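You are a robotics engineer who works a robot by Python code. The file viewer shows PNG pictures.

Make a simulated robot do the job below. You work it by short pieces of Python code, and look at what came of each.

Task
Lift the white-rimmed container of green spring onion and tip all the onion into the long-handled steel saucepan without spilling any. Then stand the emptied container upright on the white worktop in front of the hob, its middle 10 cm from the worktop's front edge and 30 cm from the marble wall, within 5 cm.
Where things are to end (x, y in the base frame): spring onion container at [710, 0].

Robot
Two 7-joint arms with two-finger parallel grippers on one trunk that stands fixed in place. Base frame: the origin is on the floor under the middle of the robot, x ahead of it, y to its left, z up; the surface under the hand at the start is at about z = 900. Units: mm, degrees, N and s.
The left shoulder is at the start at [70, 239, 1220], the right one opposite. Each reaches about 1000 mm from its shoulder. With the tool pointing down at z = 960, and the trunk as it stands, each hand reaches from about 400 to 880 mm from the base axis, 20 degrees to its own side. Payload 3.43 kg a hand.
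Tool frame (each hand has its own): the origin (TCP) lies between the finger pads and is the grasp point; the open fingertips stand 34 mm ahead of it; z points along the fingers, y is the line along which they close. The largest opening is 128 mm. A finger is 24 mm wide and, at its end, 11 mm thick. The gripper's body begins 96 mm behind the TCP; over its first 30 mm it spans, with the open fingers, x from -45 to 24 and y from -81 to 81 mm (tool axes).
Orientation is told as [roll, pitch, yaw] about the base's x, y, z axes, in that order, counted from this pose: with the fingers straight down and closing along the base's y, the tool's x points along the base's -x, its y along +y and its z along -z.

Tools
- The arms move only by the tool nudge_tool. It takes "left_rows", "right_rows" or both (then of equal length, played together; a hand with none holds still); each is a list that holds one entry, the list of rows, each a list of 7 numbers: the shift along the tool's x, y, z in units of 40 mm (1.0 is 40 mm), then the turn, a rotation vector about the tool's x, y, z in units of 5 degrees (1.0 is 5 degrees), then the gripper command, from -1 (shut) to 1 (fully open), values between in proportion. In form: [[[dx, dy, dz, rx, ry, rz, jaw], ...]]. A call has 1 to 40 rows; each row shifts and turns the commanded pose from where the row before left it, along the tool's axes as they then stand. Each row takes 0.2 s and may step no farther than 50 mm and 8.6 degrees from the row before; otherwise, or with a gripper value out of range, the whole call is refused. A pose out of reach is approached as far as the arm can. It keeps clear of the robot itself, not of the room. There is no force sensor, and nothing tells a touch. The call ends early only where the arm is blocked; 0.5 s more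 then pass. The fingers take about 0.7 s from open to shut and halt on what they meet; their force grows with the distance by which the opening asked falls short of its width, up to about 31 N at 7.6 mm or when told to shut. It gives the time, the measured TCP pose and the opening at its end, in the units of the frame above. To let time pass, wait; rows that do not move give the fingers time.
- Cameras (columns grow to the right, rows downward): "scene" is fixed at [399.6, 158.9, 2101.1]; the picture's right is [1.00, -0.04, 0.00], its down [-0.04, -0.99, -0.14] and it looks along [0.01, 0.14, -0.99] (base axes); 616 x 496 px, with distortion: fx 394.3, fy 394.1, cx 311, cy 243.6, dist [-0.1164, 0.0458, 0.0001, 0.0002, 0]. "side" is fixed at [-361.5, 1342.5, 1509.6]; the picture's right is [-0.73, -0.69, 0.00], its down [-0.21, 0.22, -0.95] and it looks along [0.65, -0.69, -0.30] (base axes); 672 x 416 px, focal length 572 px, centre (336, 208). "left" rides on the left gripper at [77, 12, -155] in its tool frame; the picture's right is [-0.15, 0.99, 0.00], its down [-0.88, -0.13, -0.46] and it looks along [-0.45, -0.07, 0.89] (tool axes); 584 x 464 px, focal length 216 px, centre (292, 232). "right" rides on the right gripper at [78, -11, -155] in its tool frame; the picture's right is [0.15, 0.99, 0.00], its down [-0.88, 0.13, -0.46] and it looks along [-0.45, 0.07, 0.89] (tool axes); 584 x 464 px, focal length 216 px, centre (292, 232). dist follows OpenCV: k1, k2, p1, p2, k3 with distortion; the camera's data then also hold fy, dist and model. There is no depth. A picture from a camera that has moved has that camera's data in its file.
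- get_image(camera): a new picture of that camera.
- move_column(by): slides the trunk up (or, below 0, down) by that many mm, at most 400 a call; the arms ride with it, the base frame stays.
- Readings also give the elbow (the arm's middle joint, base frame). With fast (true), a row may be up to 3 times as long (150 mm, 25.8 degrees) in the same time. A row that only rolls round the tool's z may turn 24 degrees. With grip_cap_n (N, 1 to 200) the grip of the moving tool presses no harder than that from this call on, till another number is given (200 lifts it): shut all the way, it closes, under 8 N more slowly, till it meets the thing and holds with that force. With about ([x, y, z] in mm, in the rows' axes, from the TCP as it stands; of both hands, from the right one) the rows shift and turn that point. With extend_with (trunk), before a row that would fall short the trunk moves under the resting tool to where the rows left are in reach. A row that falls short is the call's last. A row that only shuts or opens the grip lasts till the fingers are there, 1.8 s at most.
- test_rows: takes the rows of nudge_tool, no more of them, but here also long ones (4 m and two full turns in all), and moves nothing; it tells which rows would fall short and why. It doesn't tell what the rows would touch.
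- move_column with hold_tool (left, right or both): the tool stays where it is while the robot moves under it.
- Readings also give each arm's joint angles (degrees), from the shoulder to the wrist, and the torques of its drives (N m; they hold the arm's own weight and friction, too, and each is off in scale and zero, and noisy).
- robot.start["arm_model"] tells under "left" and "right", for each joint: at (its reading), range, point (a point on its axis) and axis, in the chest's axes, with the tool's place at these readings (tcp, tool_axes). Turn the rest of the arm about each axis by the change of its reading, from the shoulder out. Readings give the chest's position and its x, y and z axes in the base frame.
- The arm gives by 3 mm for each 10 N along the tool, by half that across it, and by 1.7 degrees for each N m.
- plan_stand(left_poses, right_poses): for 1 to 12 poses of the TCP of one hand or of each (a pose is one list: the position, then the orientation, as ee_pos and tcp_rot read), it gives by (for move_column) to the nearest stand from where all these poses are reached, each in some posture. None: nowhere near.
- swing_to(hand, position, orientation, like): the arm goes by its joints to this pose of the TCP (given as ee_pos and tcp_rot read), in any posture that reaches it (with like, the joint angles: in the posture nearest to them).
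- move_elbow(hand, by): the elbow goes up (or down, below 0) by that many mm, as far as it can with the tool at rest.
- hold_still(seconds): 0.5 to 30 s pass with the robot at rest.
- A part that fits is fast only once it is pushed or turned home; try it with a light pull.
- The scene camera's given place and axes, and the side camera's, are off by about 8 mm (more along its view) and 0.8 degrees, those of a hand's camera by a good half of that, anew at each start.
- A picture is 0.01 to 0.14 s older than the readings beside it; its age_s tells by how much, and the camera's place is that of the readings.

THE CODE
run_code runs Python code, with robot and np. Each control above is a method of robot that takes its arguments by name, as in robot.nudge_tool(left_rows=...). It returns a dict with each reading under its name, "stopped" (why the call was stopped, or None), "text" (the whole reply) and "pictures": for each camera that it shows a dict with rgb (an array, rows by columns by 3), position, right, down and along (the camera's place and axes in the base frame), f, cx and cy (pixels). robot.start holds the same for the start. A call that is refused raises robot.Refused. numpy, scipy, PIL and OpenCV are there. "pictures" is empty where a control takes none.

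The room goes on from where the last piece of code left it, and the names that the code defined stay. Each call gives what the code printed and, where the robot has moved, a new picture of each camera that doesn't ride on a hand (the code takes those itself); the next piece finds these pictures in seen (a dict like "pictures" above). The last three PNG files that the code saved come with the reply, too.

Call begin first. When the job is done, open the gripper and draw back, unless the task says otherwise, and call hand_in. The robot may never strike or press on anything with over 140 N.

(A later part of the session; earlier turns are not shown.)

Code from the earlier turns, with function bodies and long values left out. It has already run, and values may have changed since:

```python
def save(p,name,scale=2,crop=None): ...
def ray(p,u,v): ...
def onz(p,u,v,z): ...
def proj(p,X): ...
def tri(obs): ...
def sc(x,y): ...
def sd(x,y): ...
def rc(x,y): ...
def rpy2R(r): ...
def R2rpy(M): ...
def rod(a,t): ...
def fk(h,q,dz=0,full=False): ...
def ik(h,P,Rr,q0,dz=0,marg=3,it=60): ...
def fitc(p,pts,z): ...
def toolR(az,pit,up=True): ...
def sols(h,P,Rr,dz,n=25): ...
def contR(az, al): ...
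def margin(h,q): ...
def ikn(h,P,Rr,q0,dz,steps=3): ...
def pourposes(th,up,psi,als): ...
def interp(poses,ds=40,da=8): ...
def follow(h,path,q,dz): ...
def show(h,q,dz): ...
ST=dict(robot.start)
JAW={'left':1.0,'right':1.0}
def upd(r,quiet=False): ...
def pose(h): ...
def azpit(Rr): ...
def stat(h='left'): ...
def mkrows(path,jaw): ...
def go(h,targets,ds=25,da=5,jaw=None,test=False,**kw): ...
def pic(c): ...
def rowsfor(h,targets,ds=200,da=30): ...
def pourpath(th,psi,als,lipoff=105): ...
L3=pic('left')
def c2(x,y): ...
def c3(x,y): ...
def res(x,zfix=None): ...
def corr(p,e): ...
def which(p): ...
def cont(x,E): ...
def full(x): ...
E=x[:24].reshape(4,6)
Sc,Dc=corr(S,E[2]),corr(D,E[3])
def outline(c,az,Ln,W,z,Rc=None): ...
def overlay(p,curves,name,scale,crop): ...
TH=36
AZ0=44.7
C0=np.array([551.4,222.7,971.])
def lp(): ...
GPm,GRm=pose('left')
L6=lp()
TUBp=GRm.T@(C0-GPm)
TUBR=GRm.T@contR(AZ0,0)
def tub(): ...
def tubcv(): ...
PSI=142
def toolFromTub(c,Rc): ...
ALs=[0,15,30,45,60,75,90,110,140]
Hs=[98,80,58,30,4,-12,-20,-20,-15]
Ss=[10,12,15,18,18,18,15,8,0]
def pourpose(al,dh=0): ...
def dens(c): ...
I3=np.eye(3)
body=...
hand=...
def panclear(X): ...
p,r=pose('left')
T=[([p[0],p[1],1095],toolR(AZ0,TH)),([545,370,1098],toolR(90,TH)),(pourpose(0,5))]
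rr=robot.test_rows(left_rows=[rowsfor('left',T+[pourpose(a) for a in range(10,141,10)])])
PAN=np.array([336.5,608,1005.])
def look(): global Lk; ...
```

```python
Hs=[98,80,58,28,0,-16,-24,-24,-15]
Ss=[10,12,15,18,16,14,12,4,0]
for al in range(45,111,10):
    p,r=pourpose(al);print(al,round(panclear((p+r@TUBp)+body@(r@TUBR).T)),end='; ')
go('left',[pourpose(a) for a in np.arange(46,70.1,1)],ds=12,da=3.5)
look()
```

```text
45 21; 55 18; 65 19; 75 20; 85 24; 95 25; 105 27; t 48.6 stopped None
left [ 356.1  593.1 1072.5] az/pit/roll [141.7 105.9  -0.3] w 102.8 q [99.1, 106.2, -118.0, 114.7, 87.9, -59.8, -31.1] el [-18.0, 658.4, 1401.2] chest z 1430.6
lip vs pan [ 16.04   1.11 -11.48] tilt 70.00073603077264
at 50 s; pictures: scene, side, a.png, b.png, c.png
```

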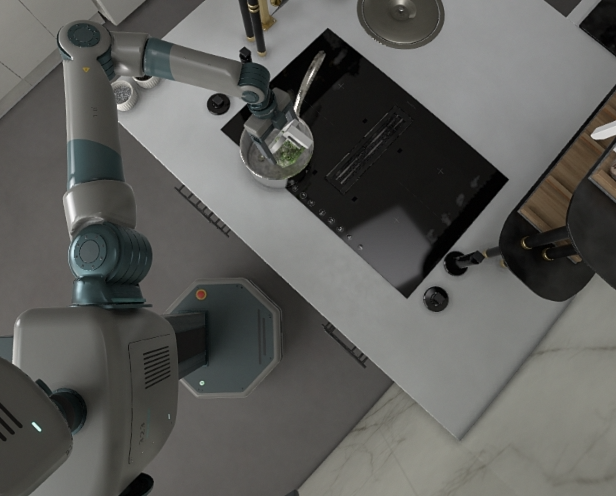

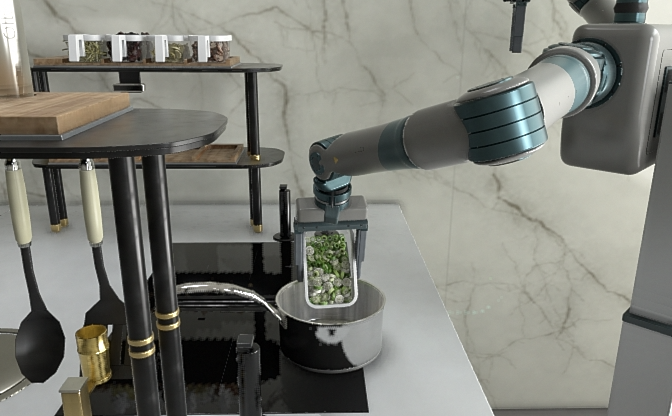

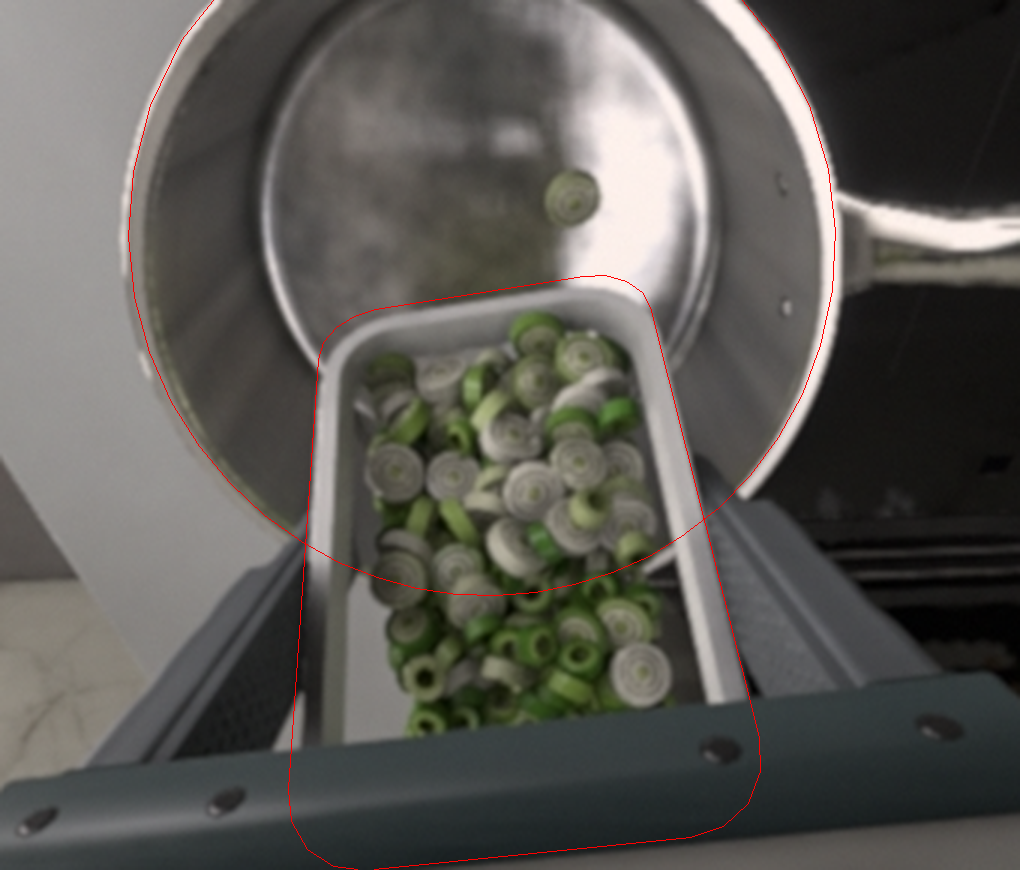

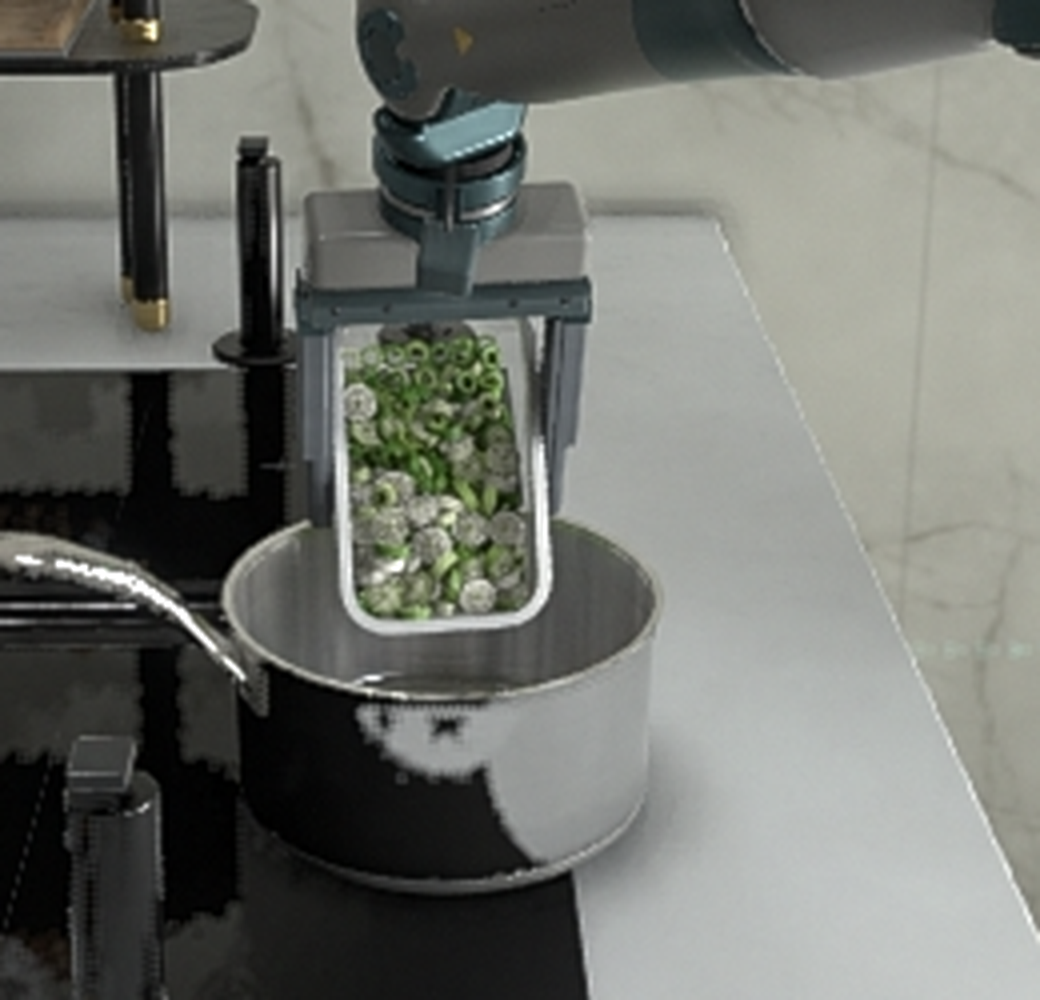

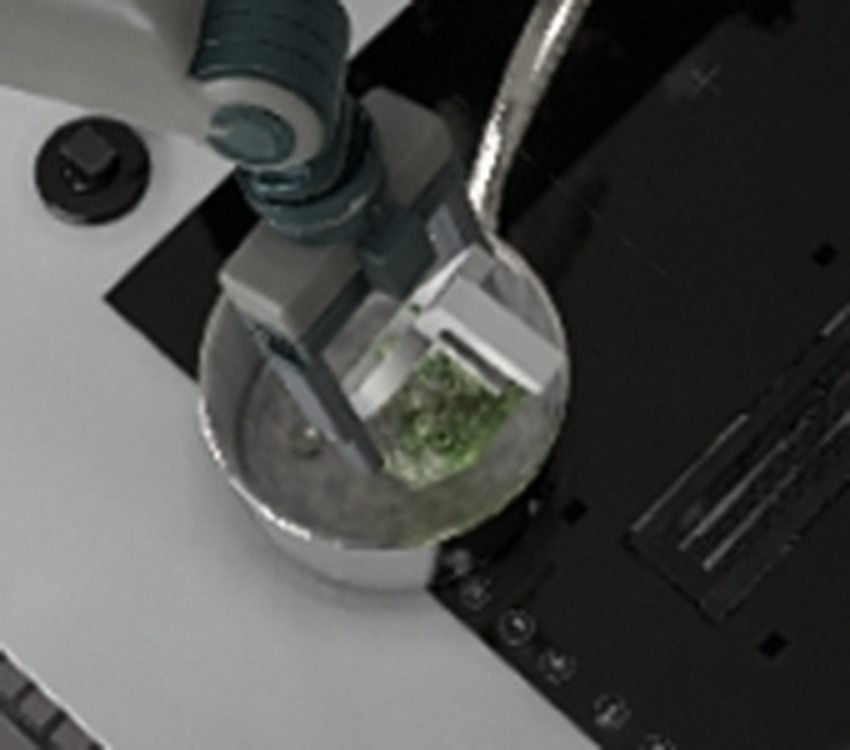

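```python
ALs=[0,15,30,45,60,70,80,90,110,125,140]
Hs=[98,80,58,28,0,-26,-36,-38,-28,-18,-5]
Ss=[10,12,15,18,16,16,13,10,2,0,0]
for al in range(70,141,10):
    p,r=pourpose(al);print(al,round(panclear((p+r@TUBp)+body@(r@TUBR).T)),round(panclear(p+hand@r.T)),round((p+hand@r.T)[:,2].min()),end='; ')
go('left',[pourpose(70)],ds=3)
go('left',[pourpose(a) for a in np.arange(70.5,90.1,0.5)],ds=12,da=3.5)
look()
```

```text
70 16 32 1022; 80 19 35 1018; 90 23 39 1021; 100 23 44 1028; 110 26 47 1034; 120 37 51 1027; 130 46 51 1001; 140 45 49 975; t 51.1 stopped None
left [ 357.3  593.4 1057.7] az/pit/roll [141.7 106.2   0. ] w 102.8 q [98.3, 105.4, -119.9, 113.7, 87.5, -56.8, -31.5] el [-15.0, 660.6, 1401.7] chest z 1430.5
t 59.4 stopped None
left [ 338.2  608.4 1057.1] az/pit/roll [141.8 125.7  -0.2] w 102.7 q [108.7, 116.9, -128.6, 106.7, 107.2, -49.1, -59.7] el [-84.8, 634.5, 1361.3] chest z 1435.1
lip vs pan [ 10.41   0.08 -35.98] tilt 89.80103773057563
at 60 s; pictures: scene, side, a.png, b.png, c.png
```

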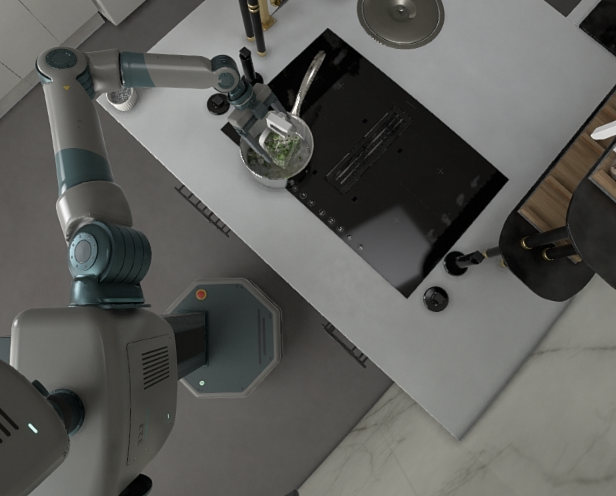

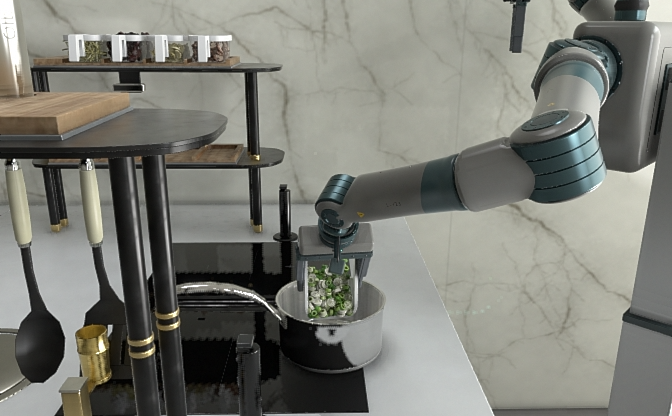

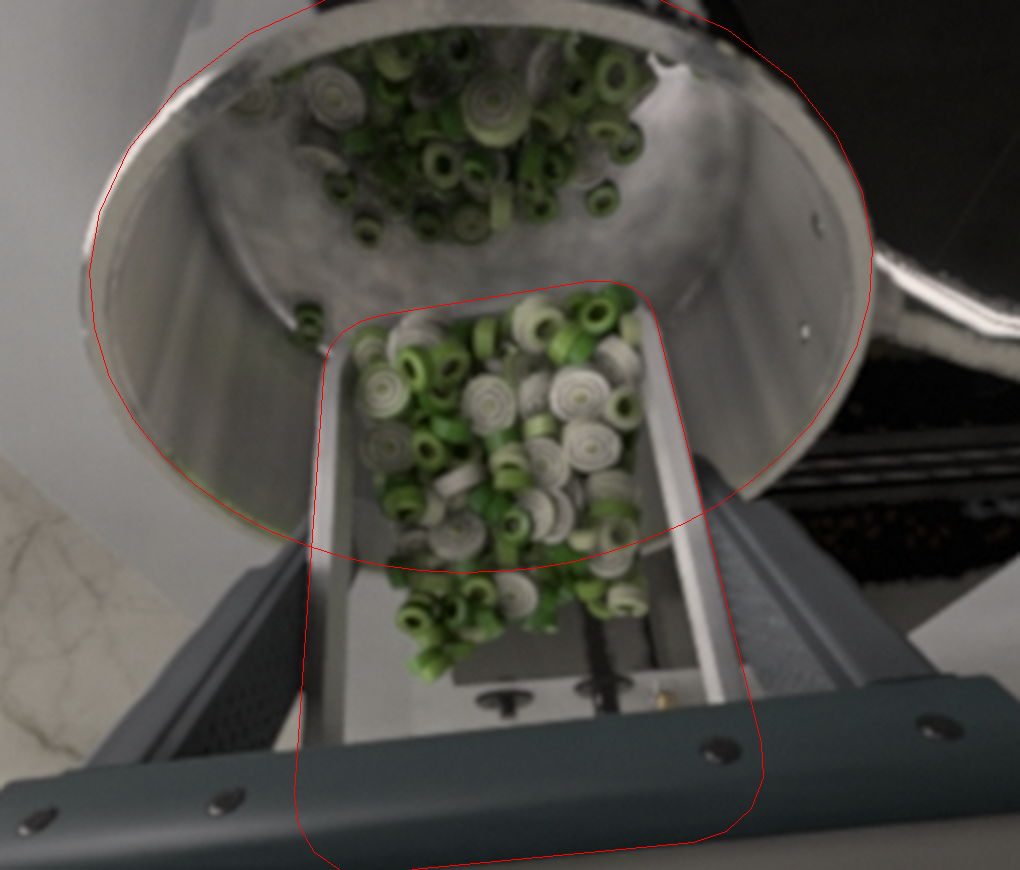

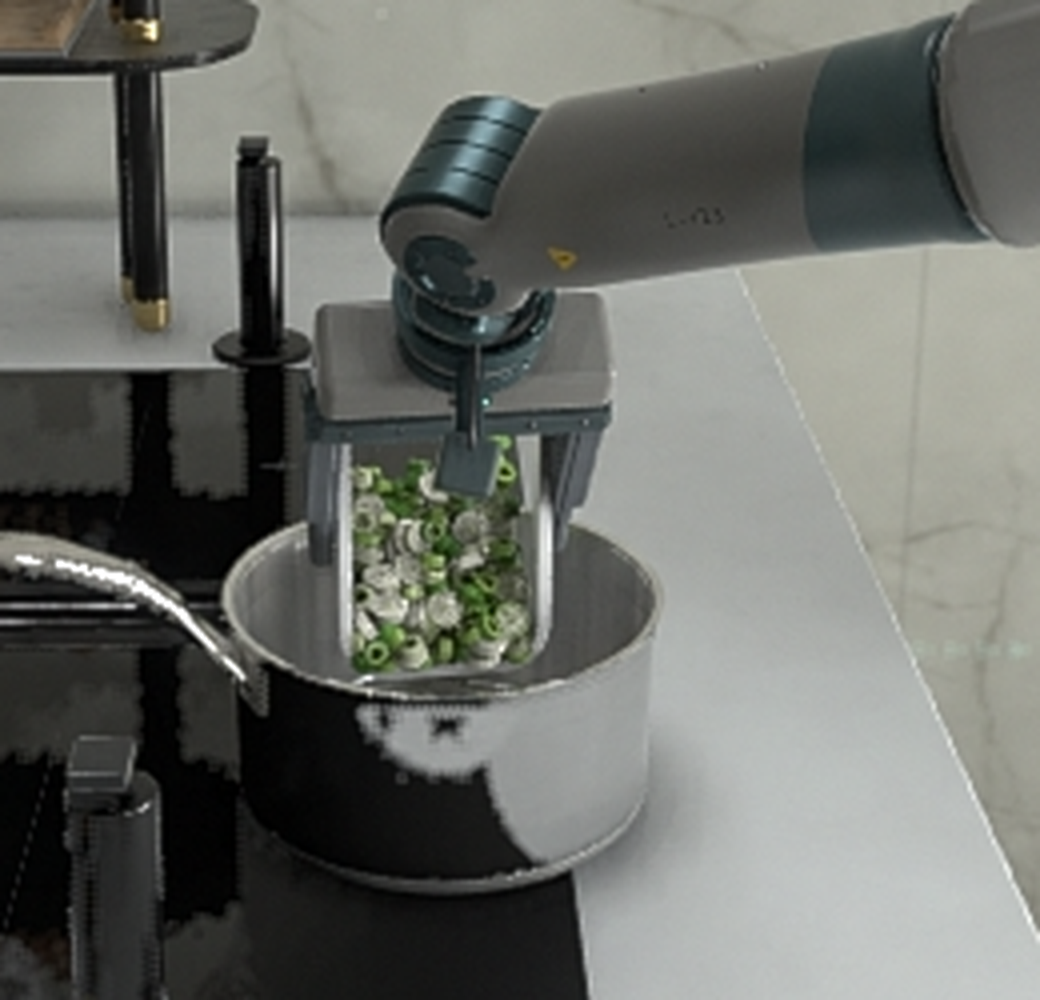

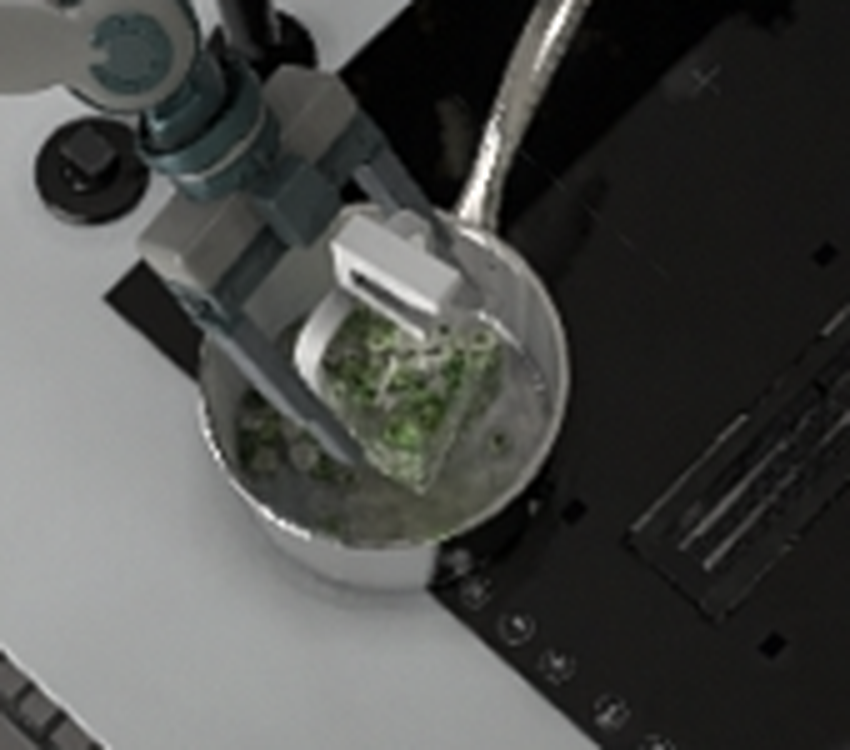

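```python
Hs=[98,80,58,28,0,-26,-36,-38,-28,-20,-8]
Ss=[10,12,15,18,16,16,13,10,-2,-12,-15]
for al in range(90,141,10):
    p,r=pourpose(al);print(al,round(panclear((p+r@TUBp)+body@(r@TUBR).T)),round(panclear(p+hand@r.T)),round((p+hand@r.T)[:,2].min()),end='; ')
print(robot.test_rows(left_rows=[rowsfor('left',[pourpose(a) for a in range(95,146,5)])])['text'])
go('left',[pourpose(a) for a in np.linspace(90.6,115,40)],ds=12,da=3.5)
look()
```

```text
90 23 39 1021; 100 22 43 1028; 110 22 47 1034; 120 29 51 1026; 130 43 52 998; 140 48 48 972; every row is in reach
t 68.5 stopped None
left [ 320.9  621.8 1064.4] az/pit/roll [141.6 151.2   0.3] w 102.7 q [126.5, 130.3, -134.0, 93.3, 129.7, -61.4, -88.9] el [-124.3, 579.1, 1263.1] chest z 1435.1
lip vs pan [ -6.75  -0.28 -25.06] tilt 115.30463700035186
at 70 s; pictures: scene, side, a.png, b.png, c.png
```

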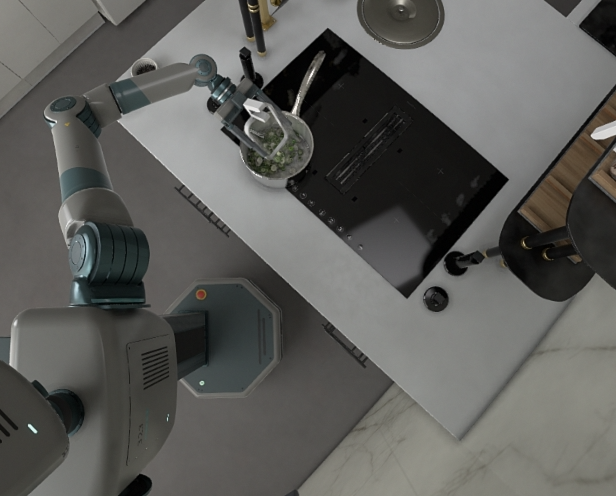

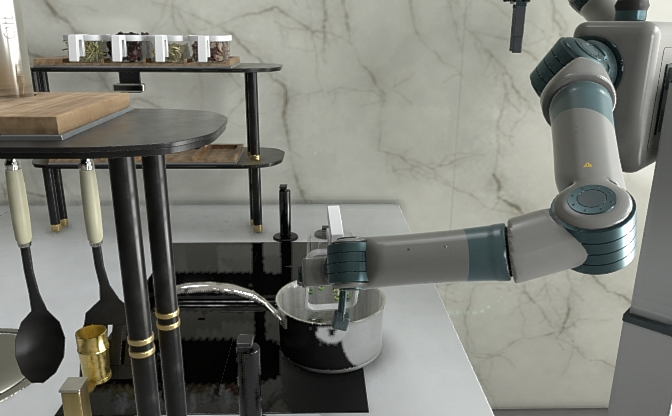

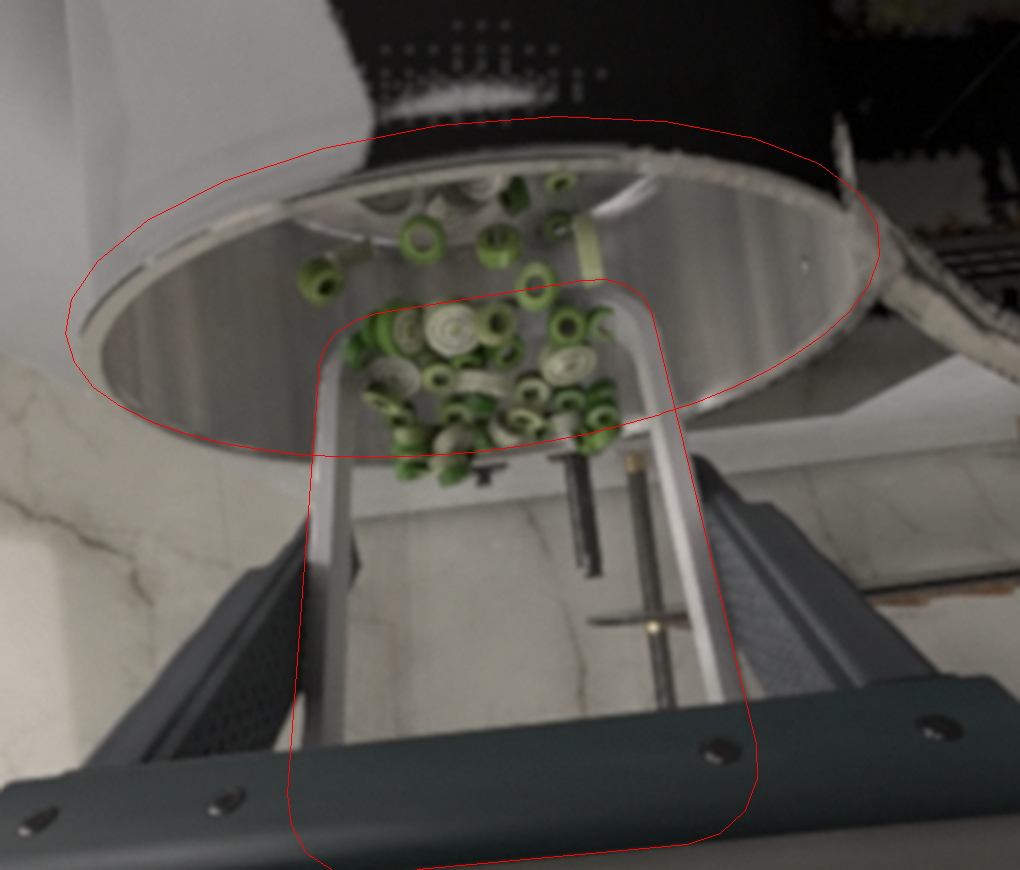

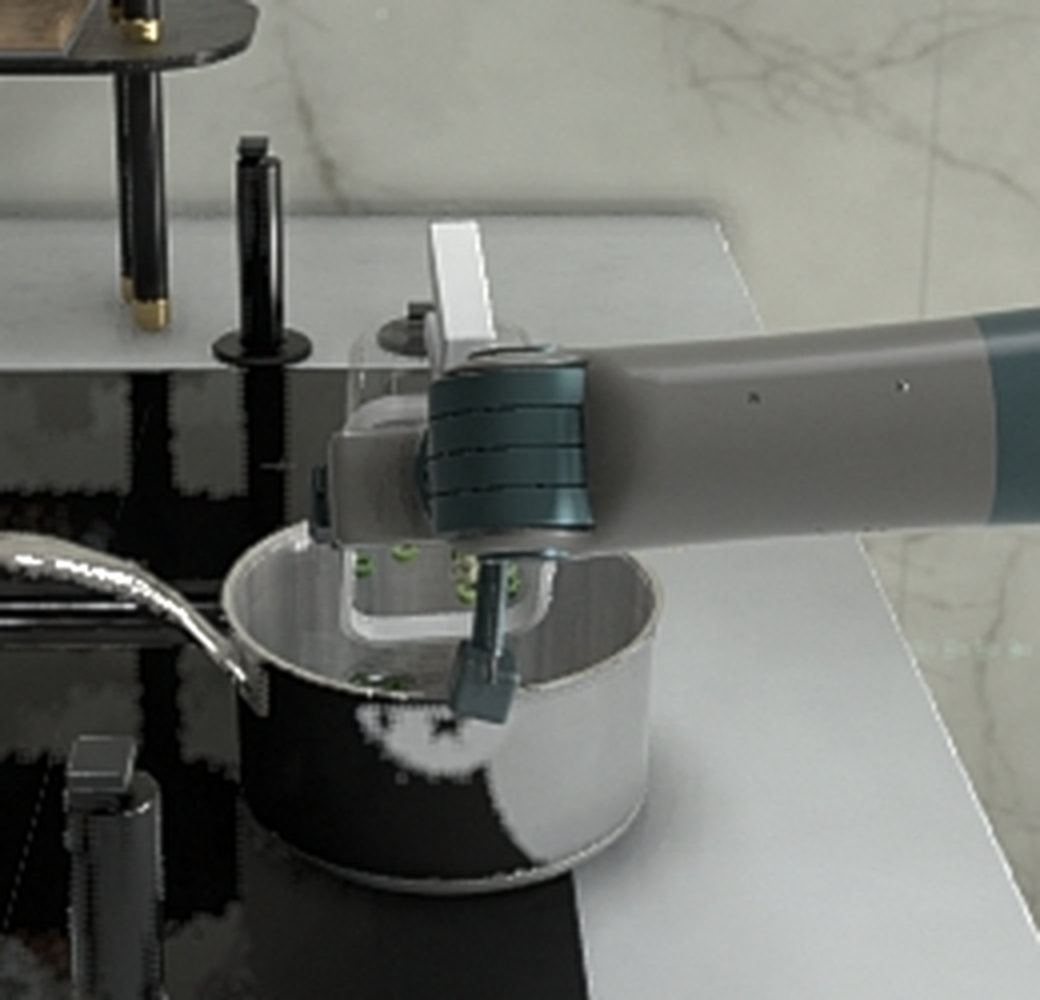

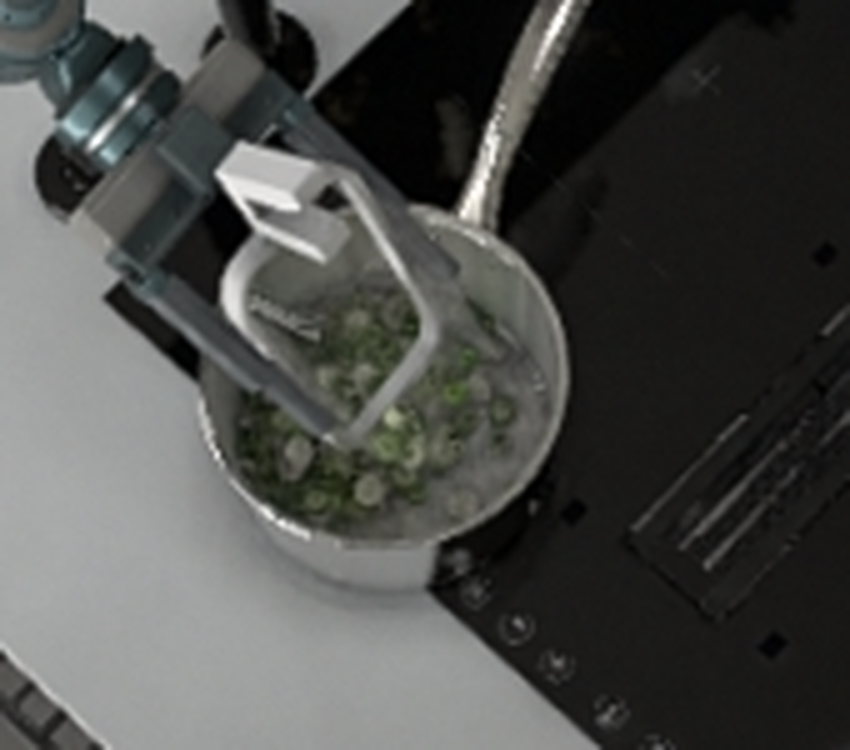

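```python
go('left',[pourpose(a) for a in np.linspace(116,136,25)],ds=12,da=3.5)
upd(robot.hold_still(seconds=1.5))
look()
```

```text
t 75.3 stopped None
left [ 303.8  633.2 1061.4] az/pit/roll [141.4 171.9  -0.1] w 102.6 q [139.5, 137.5, -136.4, 78.0, 141.8, -77.9, -102.0] el [-104.9, 545.0, 1189.9] chest z 1435.1
t 77.0 stopped None
lip vs pan [-14.37   2.29 -12.96] tilt 136.0014062740392
at 77 s; pictures: scene, side, a.png, b.png, c.png
```

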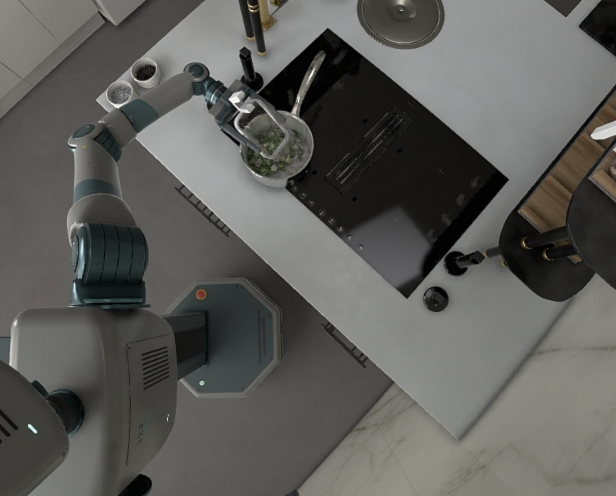

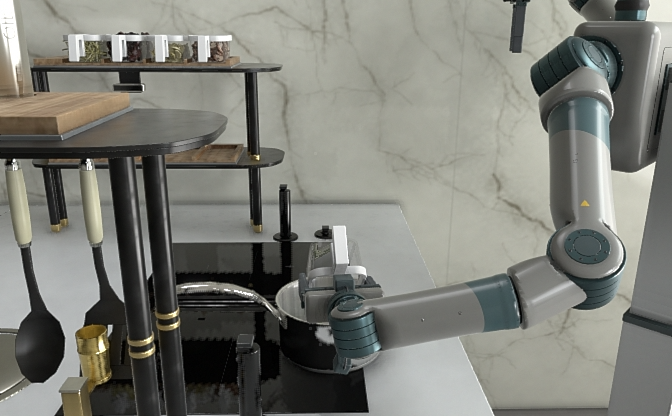

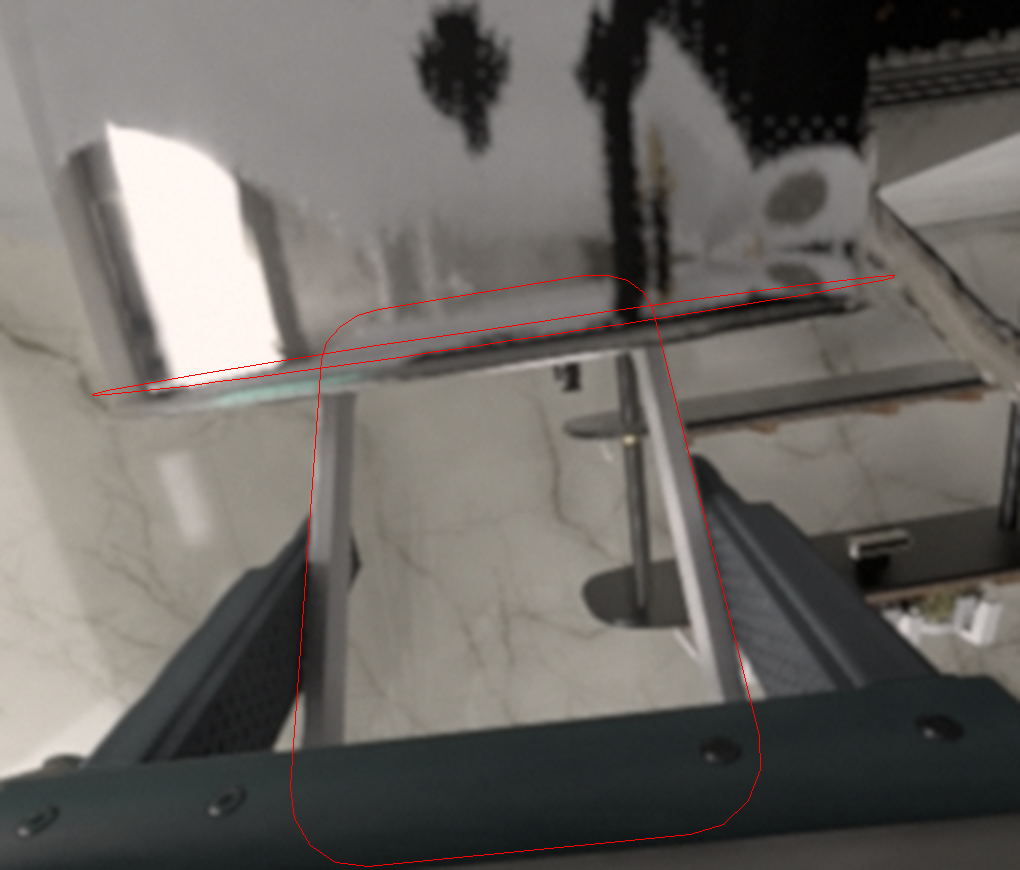

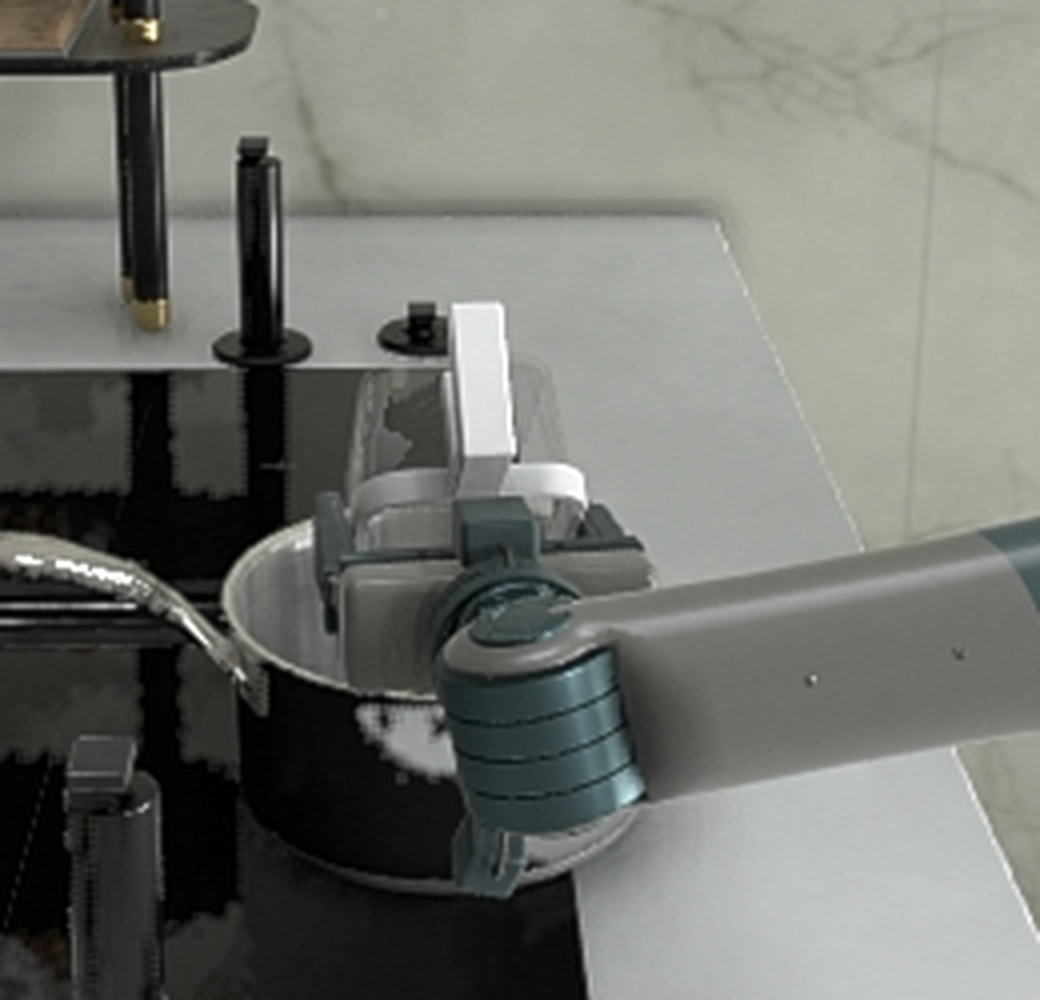

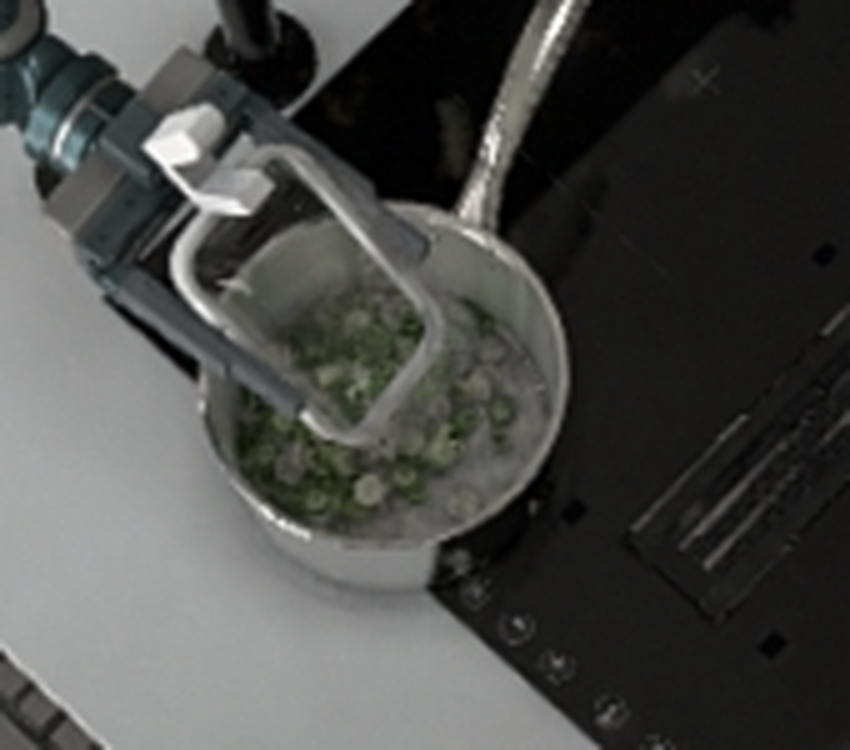

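```python
go('left',[pourpose(136,15)]+[pourpose(a,15+(136-a)*0.6) for a in np.linspace(133,100,12)],ds=8,da=3.5)
look()
```

```text
t 80.6 stopped None
left [ 330.7  616.  1098.9] az/pit/roll [141.9 135.8   0.2] w 102.6 q [112.0, 122.9, -124.1, 104.8, 117.7, -54.3, -69.6] el [-116.8, 614.5, 1338.9] chest z 1435.1
lip vs pan [ 5.37 -1.82  5.16] tilt 99.90363843900921
at 81 s; pictures: scene, side, a.png, b.png, c.png
```

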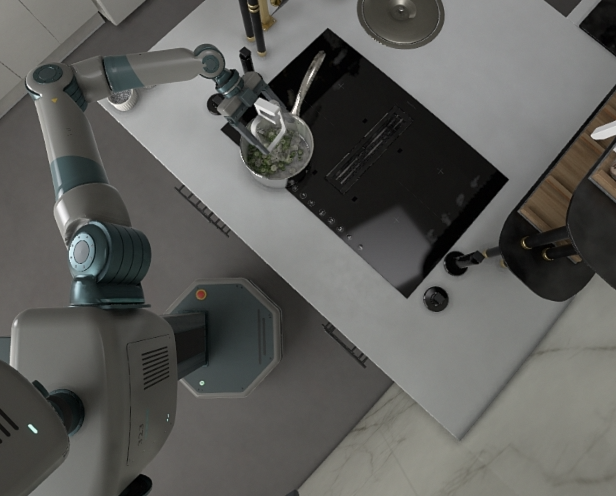

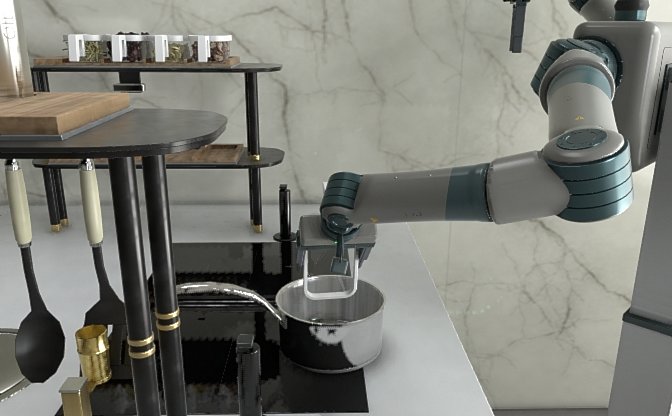

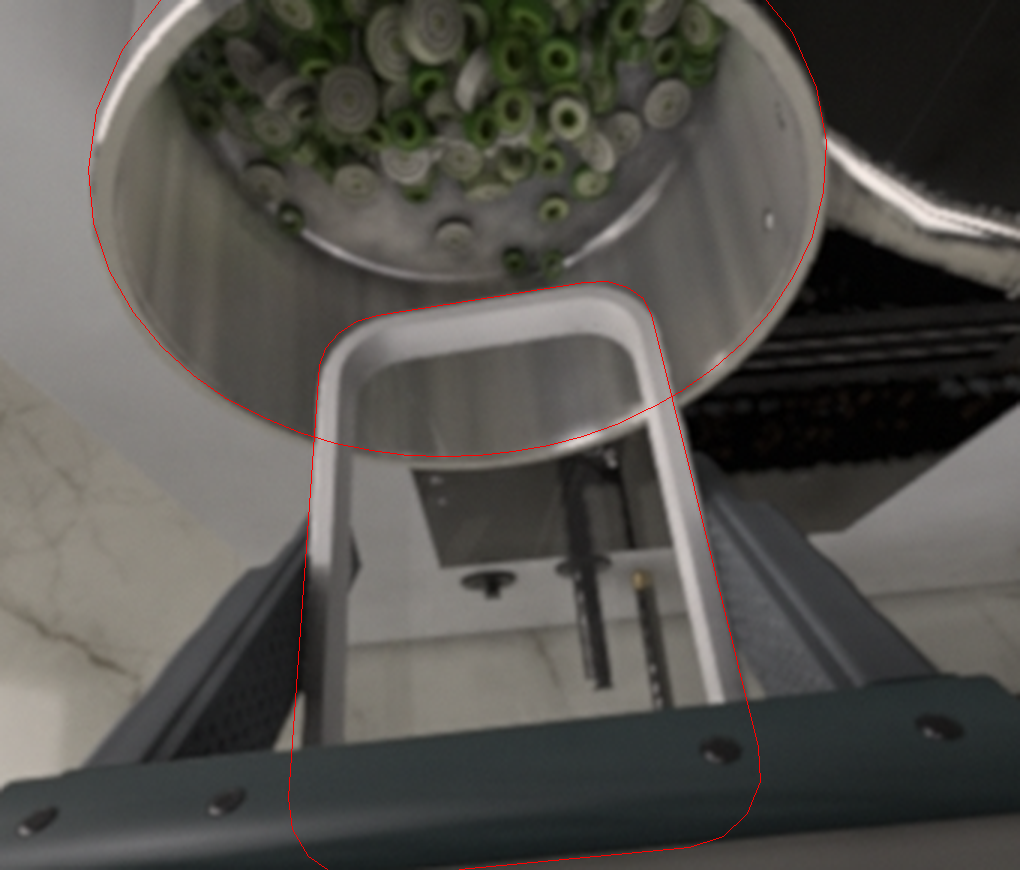

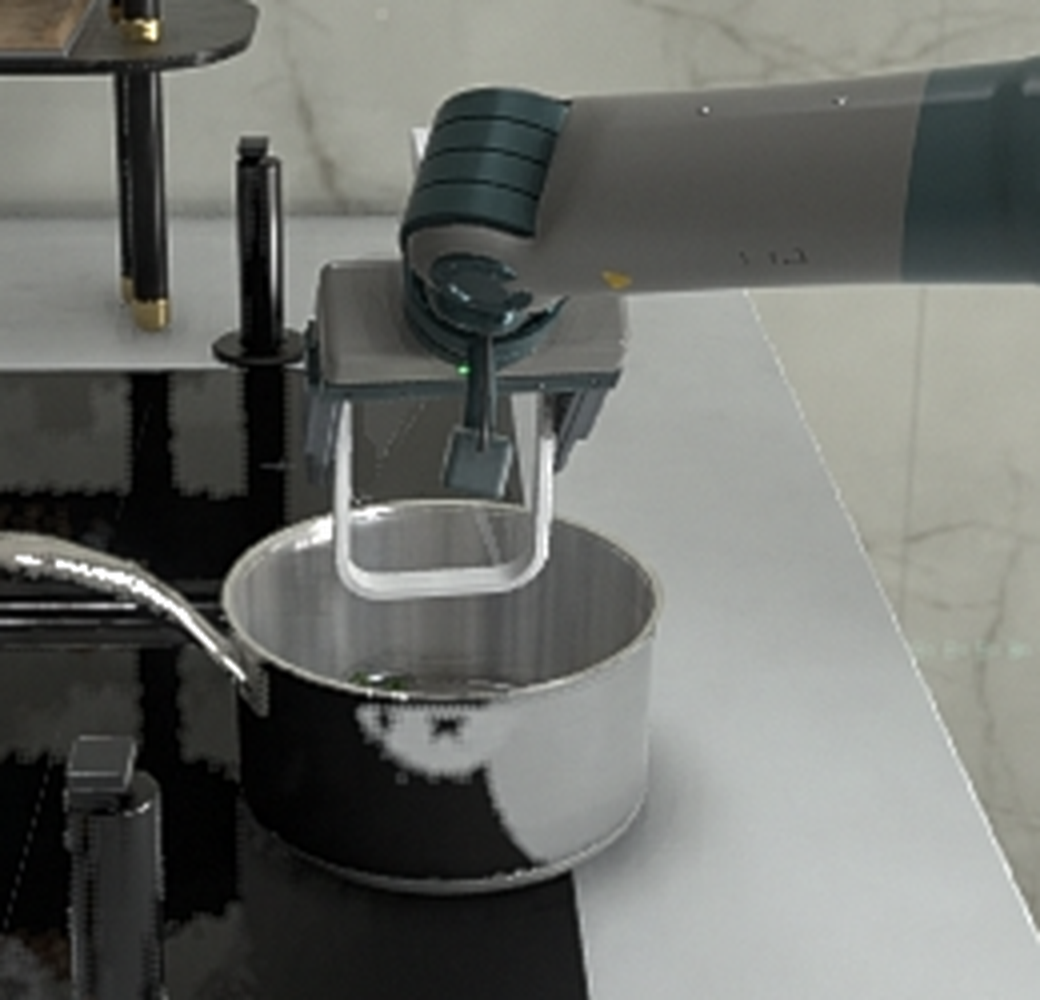

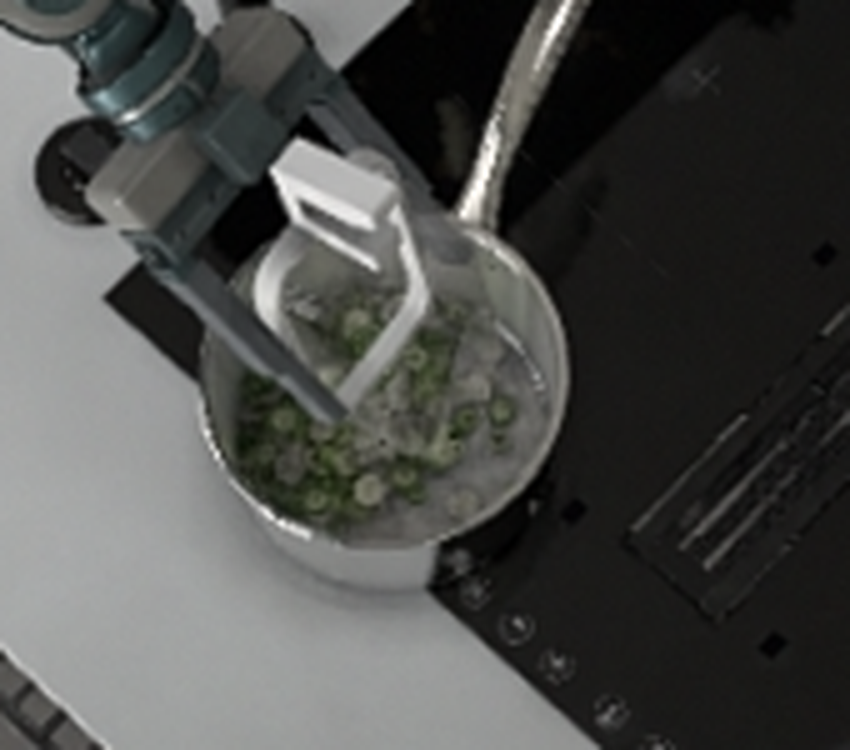

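```python
print('disk',onz(Sc,872/2,598/2,903),onz(corr(L3,E[0]),851/2,262/2,903),onz(corr(L3,E[0]),898/2,262/2,903))
go('left',[pourpose(a,38) for a in np.linspace(95,0,25)],ds=15,da=4.5)
AZF=22;CF=np.array([710,0,971.])+10*contR(AZF,0)[:,0]
def tubpose(c,az): return toolFromTub(np.array(c,float),contR(az,0))
TT=[tubpose([560,380,1125],90),tubpose([620,200,1090],45),tubpose(CF+[0,0,70],AZF)]
print(robot.test_rows(left_rows=[rowsfor('left',TT+[tubpose(CF,AZF)],100,15)])['text'])
qs,ok=follow('left',interp([pose('left')]+TT+[tubpose(CF,AZF)]),np.array(ST['left_joint angles']),217);print(ok)
for q in qs[::3]+[qs[-1]]:show('left',q,217)
look()
```

```text
disk [804.94 146.03 903.  ] [797.87 140.92 903.  ] [818.06 109.69 903.  ]
t 86.5 stopped None
left [ 397.5  559.1 1128.2] az/pit/roll [141.5  35.8  -0.2] w 102.6 q [92.9, 61.7, -121.7, 100.9, 87.0, -115.3, 1.5] el [298.4, 602.9, 1433.2] chest z 1439.5
every row is in reach
True
[  97   60 -128  100   89 -112    1] el [ 307.  598. 1445.] wr [ 548.  441. 1266.] tcp [ 397.  559. 1128.] m 3
[ 100   43 -135  104   86 -105   -2] el [ 396.  517. 1472.] wr [ 562.  313. 1260.] tcp [ 468.  479. 1122.] m 10
[  98   31 -134  104   78 -104  -10] el [ 448.  442. 1471.] wr [ 563.  209. 1254.] tcp [ 538.  399. 1116.] m 11
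[  96   22 -133  107   67 -102  -16] el [ 476.  379. 1460.] wr [ 531.  128. 1241.] tcp [ 579.  312. 1102.] m 13
[  93   15 -132  109   54 -100  -24] el [ 490.  329. 1441.] wr [ 490.   71. 1223.] tcp [ 606.  223. 1085.] m 15
[  89    9 -128  102   44  -96  -35] el [ 497.  279. 1408.] wr [ 496.   12. 1201.] tcp [ 647.  129. 1063.] m 19
[  83    2 -124   88   37  -88  -48] el [ 494.  225. 1368.] wr [ 524.  -52. 1176.] tcp [ 696.   32. 1038.] m 23
[  72   -2 -121   73   27  -82  -55] el [ 472.  199. 1290.] wr [ 535.  -73. 1098.] tcp [712.  -0. 960.] m 21
[  72   -2 -121   73   27  -82  -55] el [ 472.  199. 1290.] wr [ 535.  -73. 1098.] tcp [712.  -0. 960.] m 21
lip vs pan [  9.94   1.48 134.55] tilt -0.09820670675732379
at 86 s; pictures: scene, side, a.png, b.png, c.png
```

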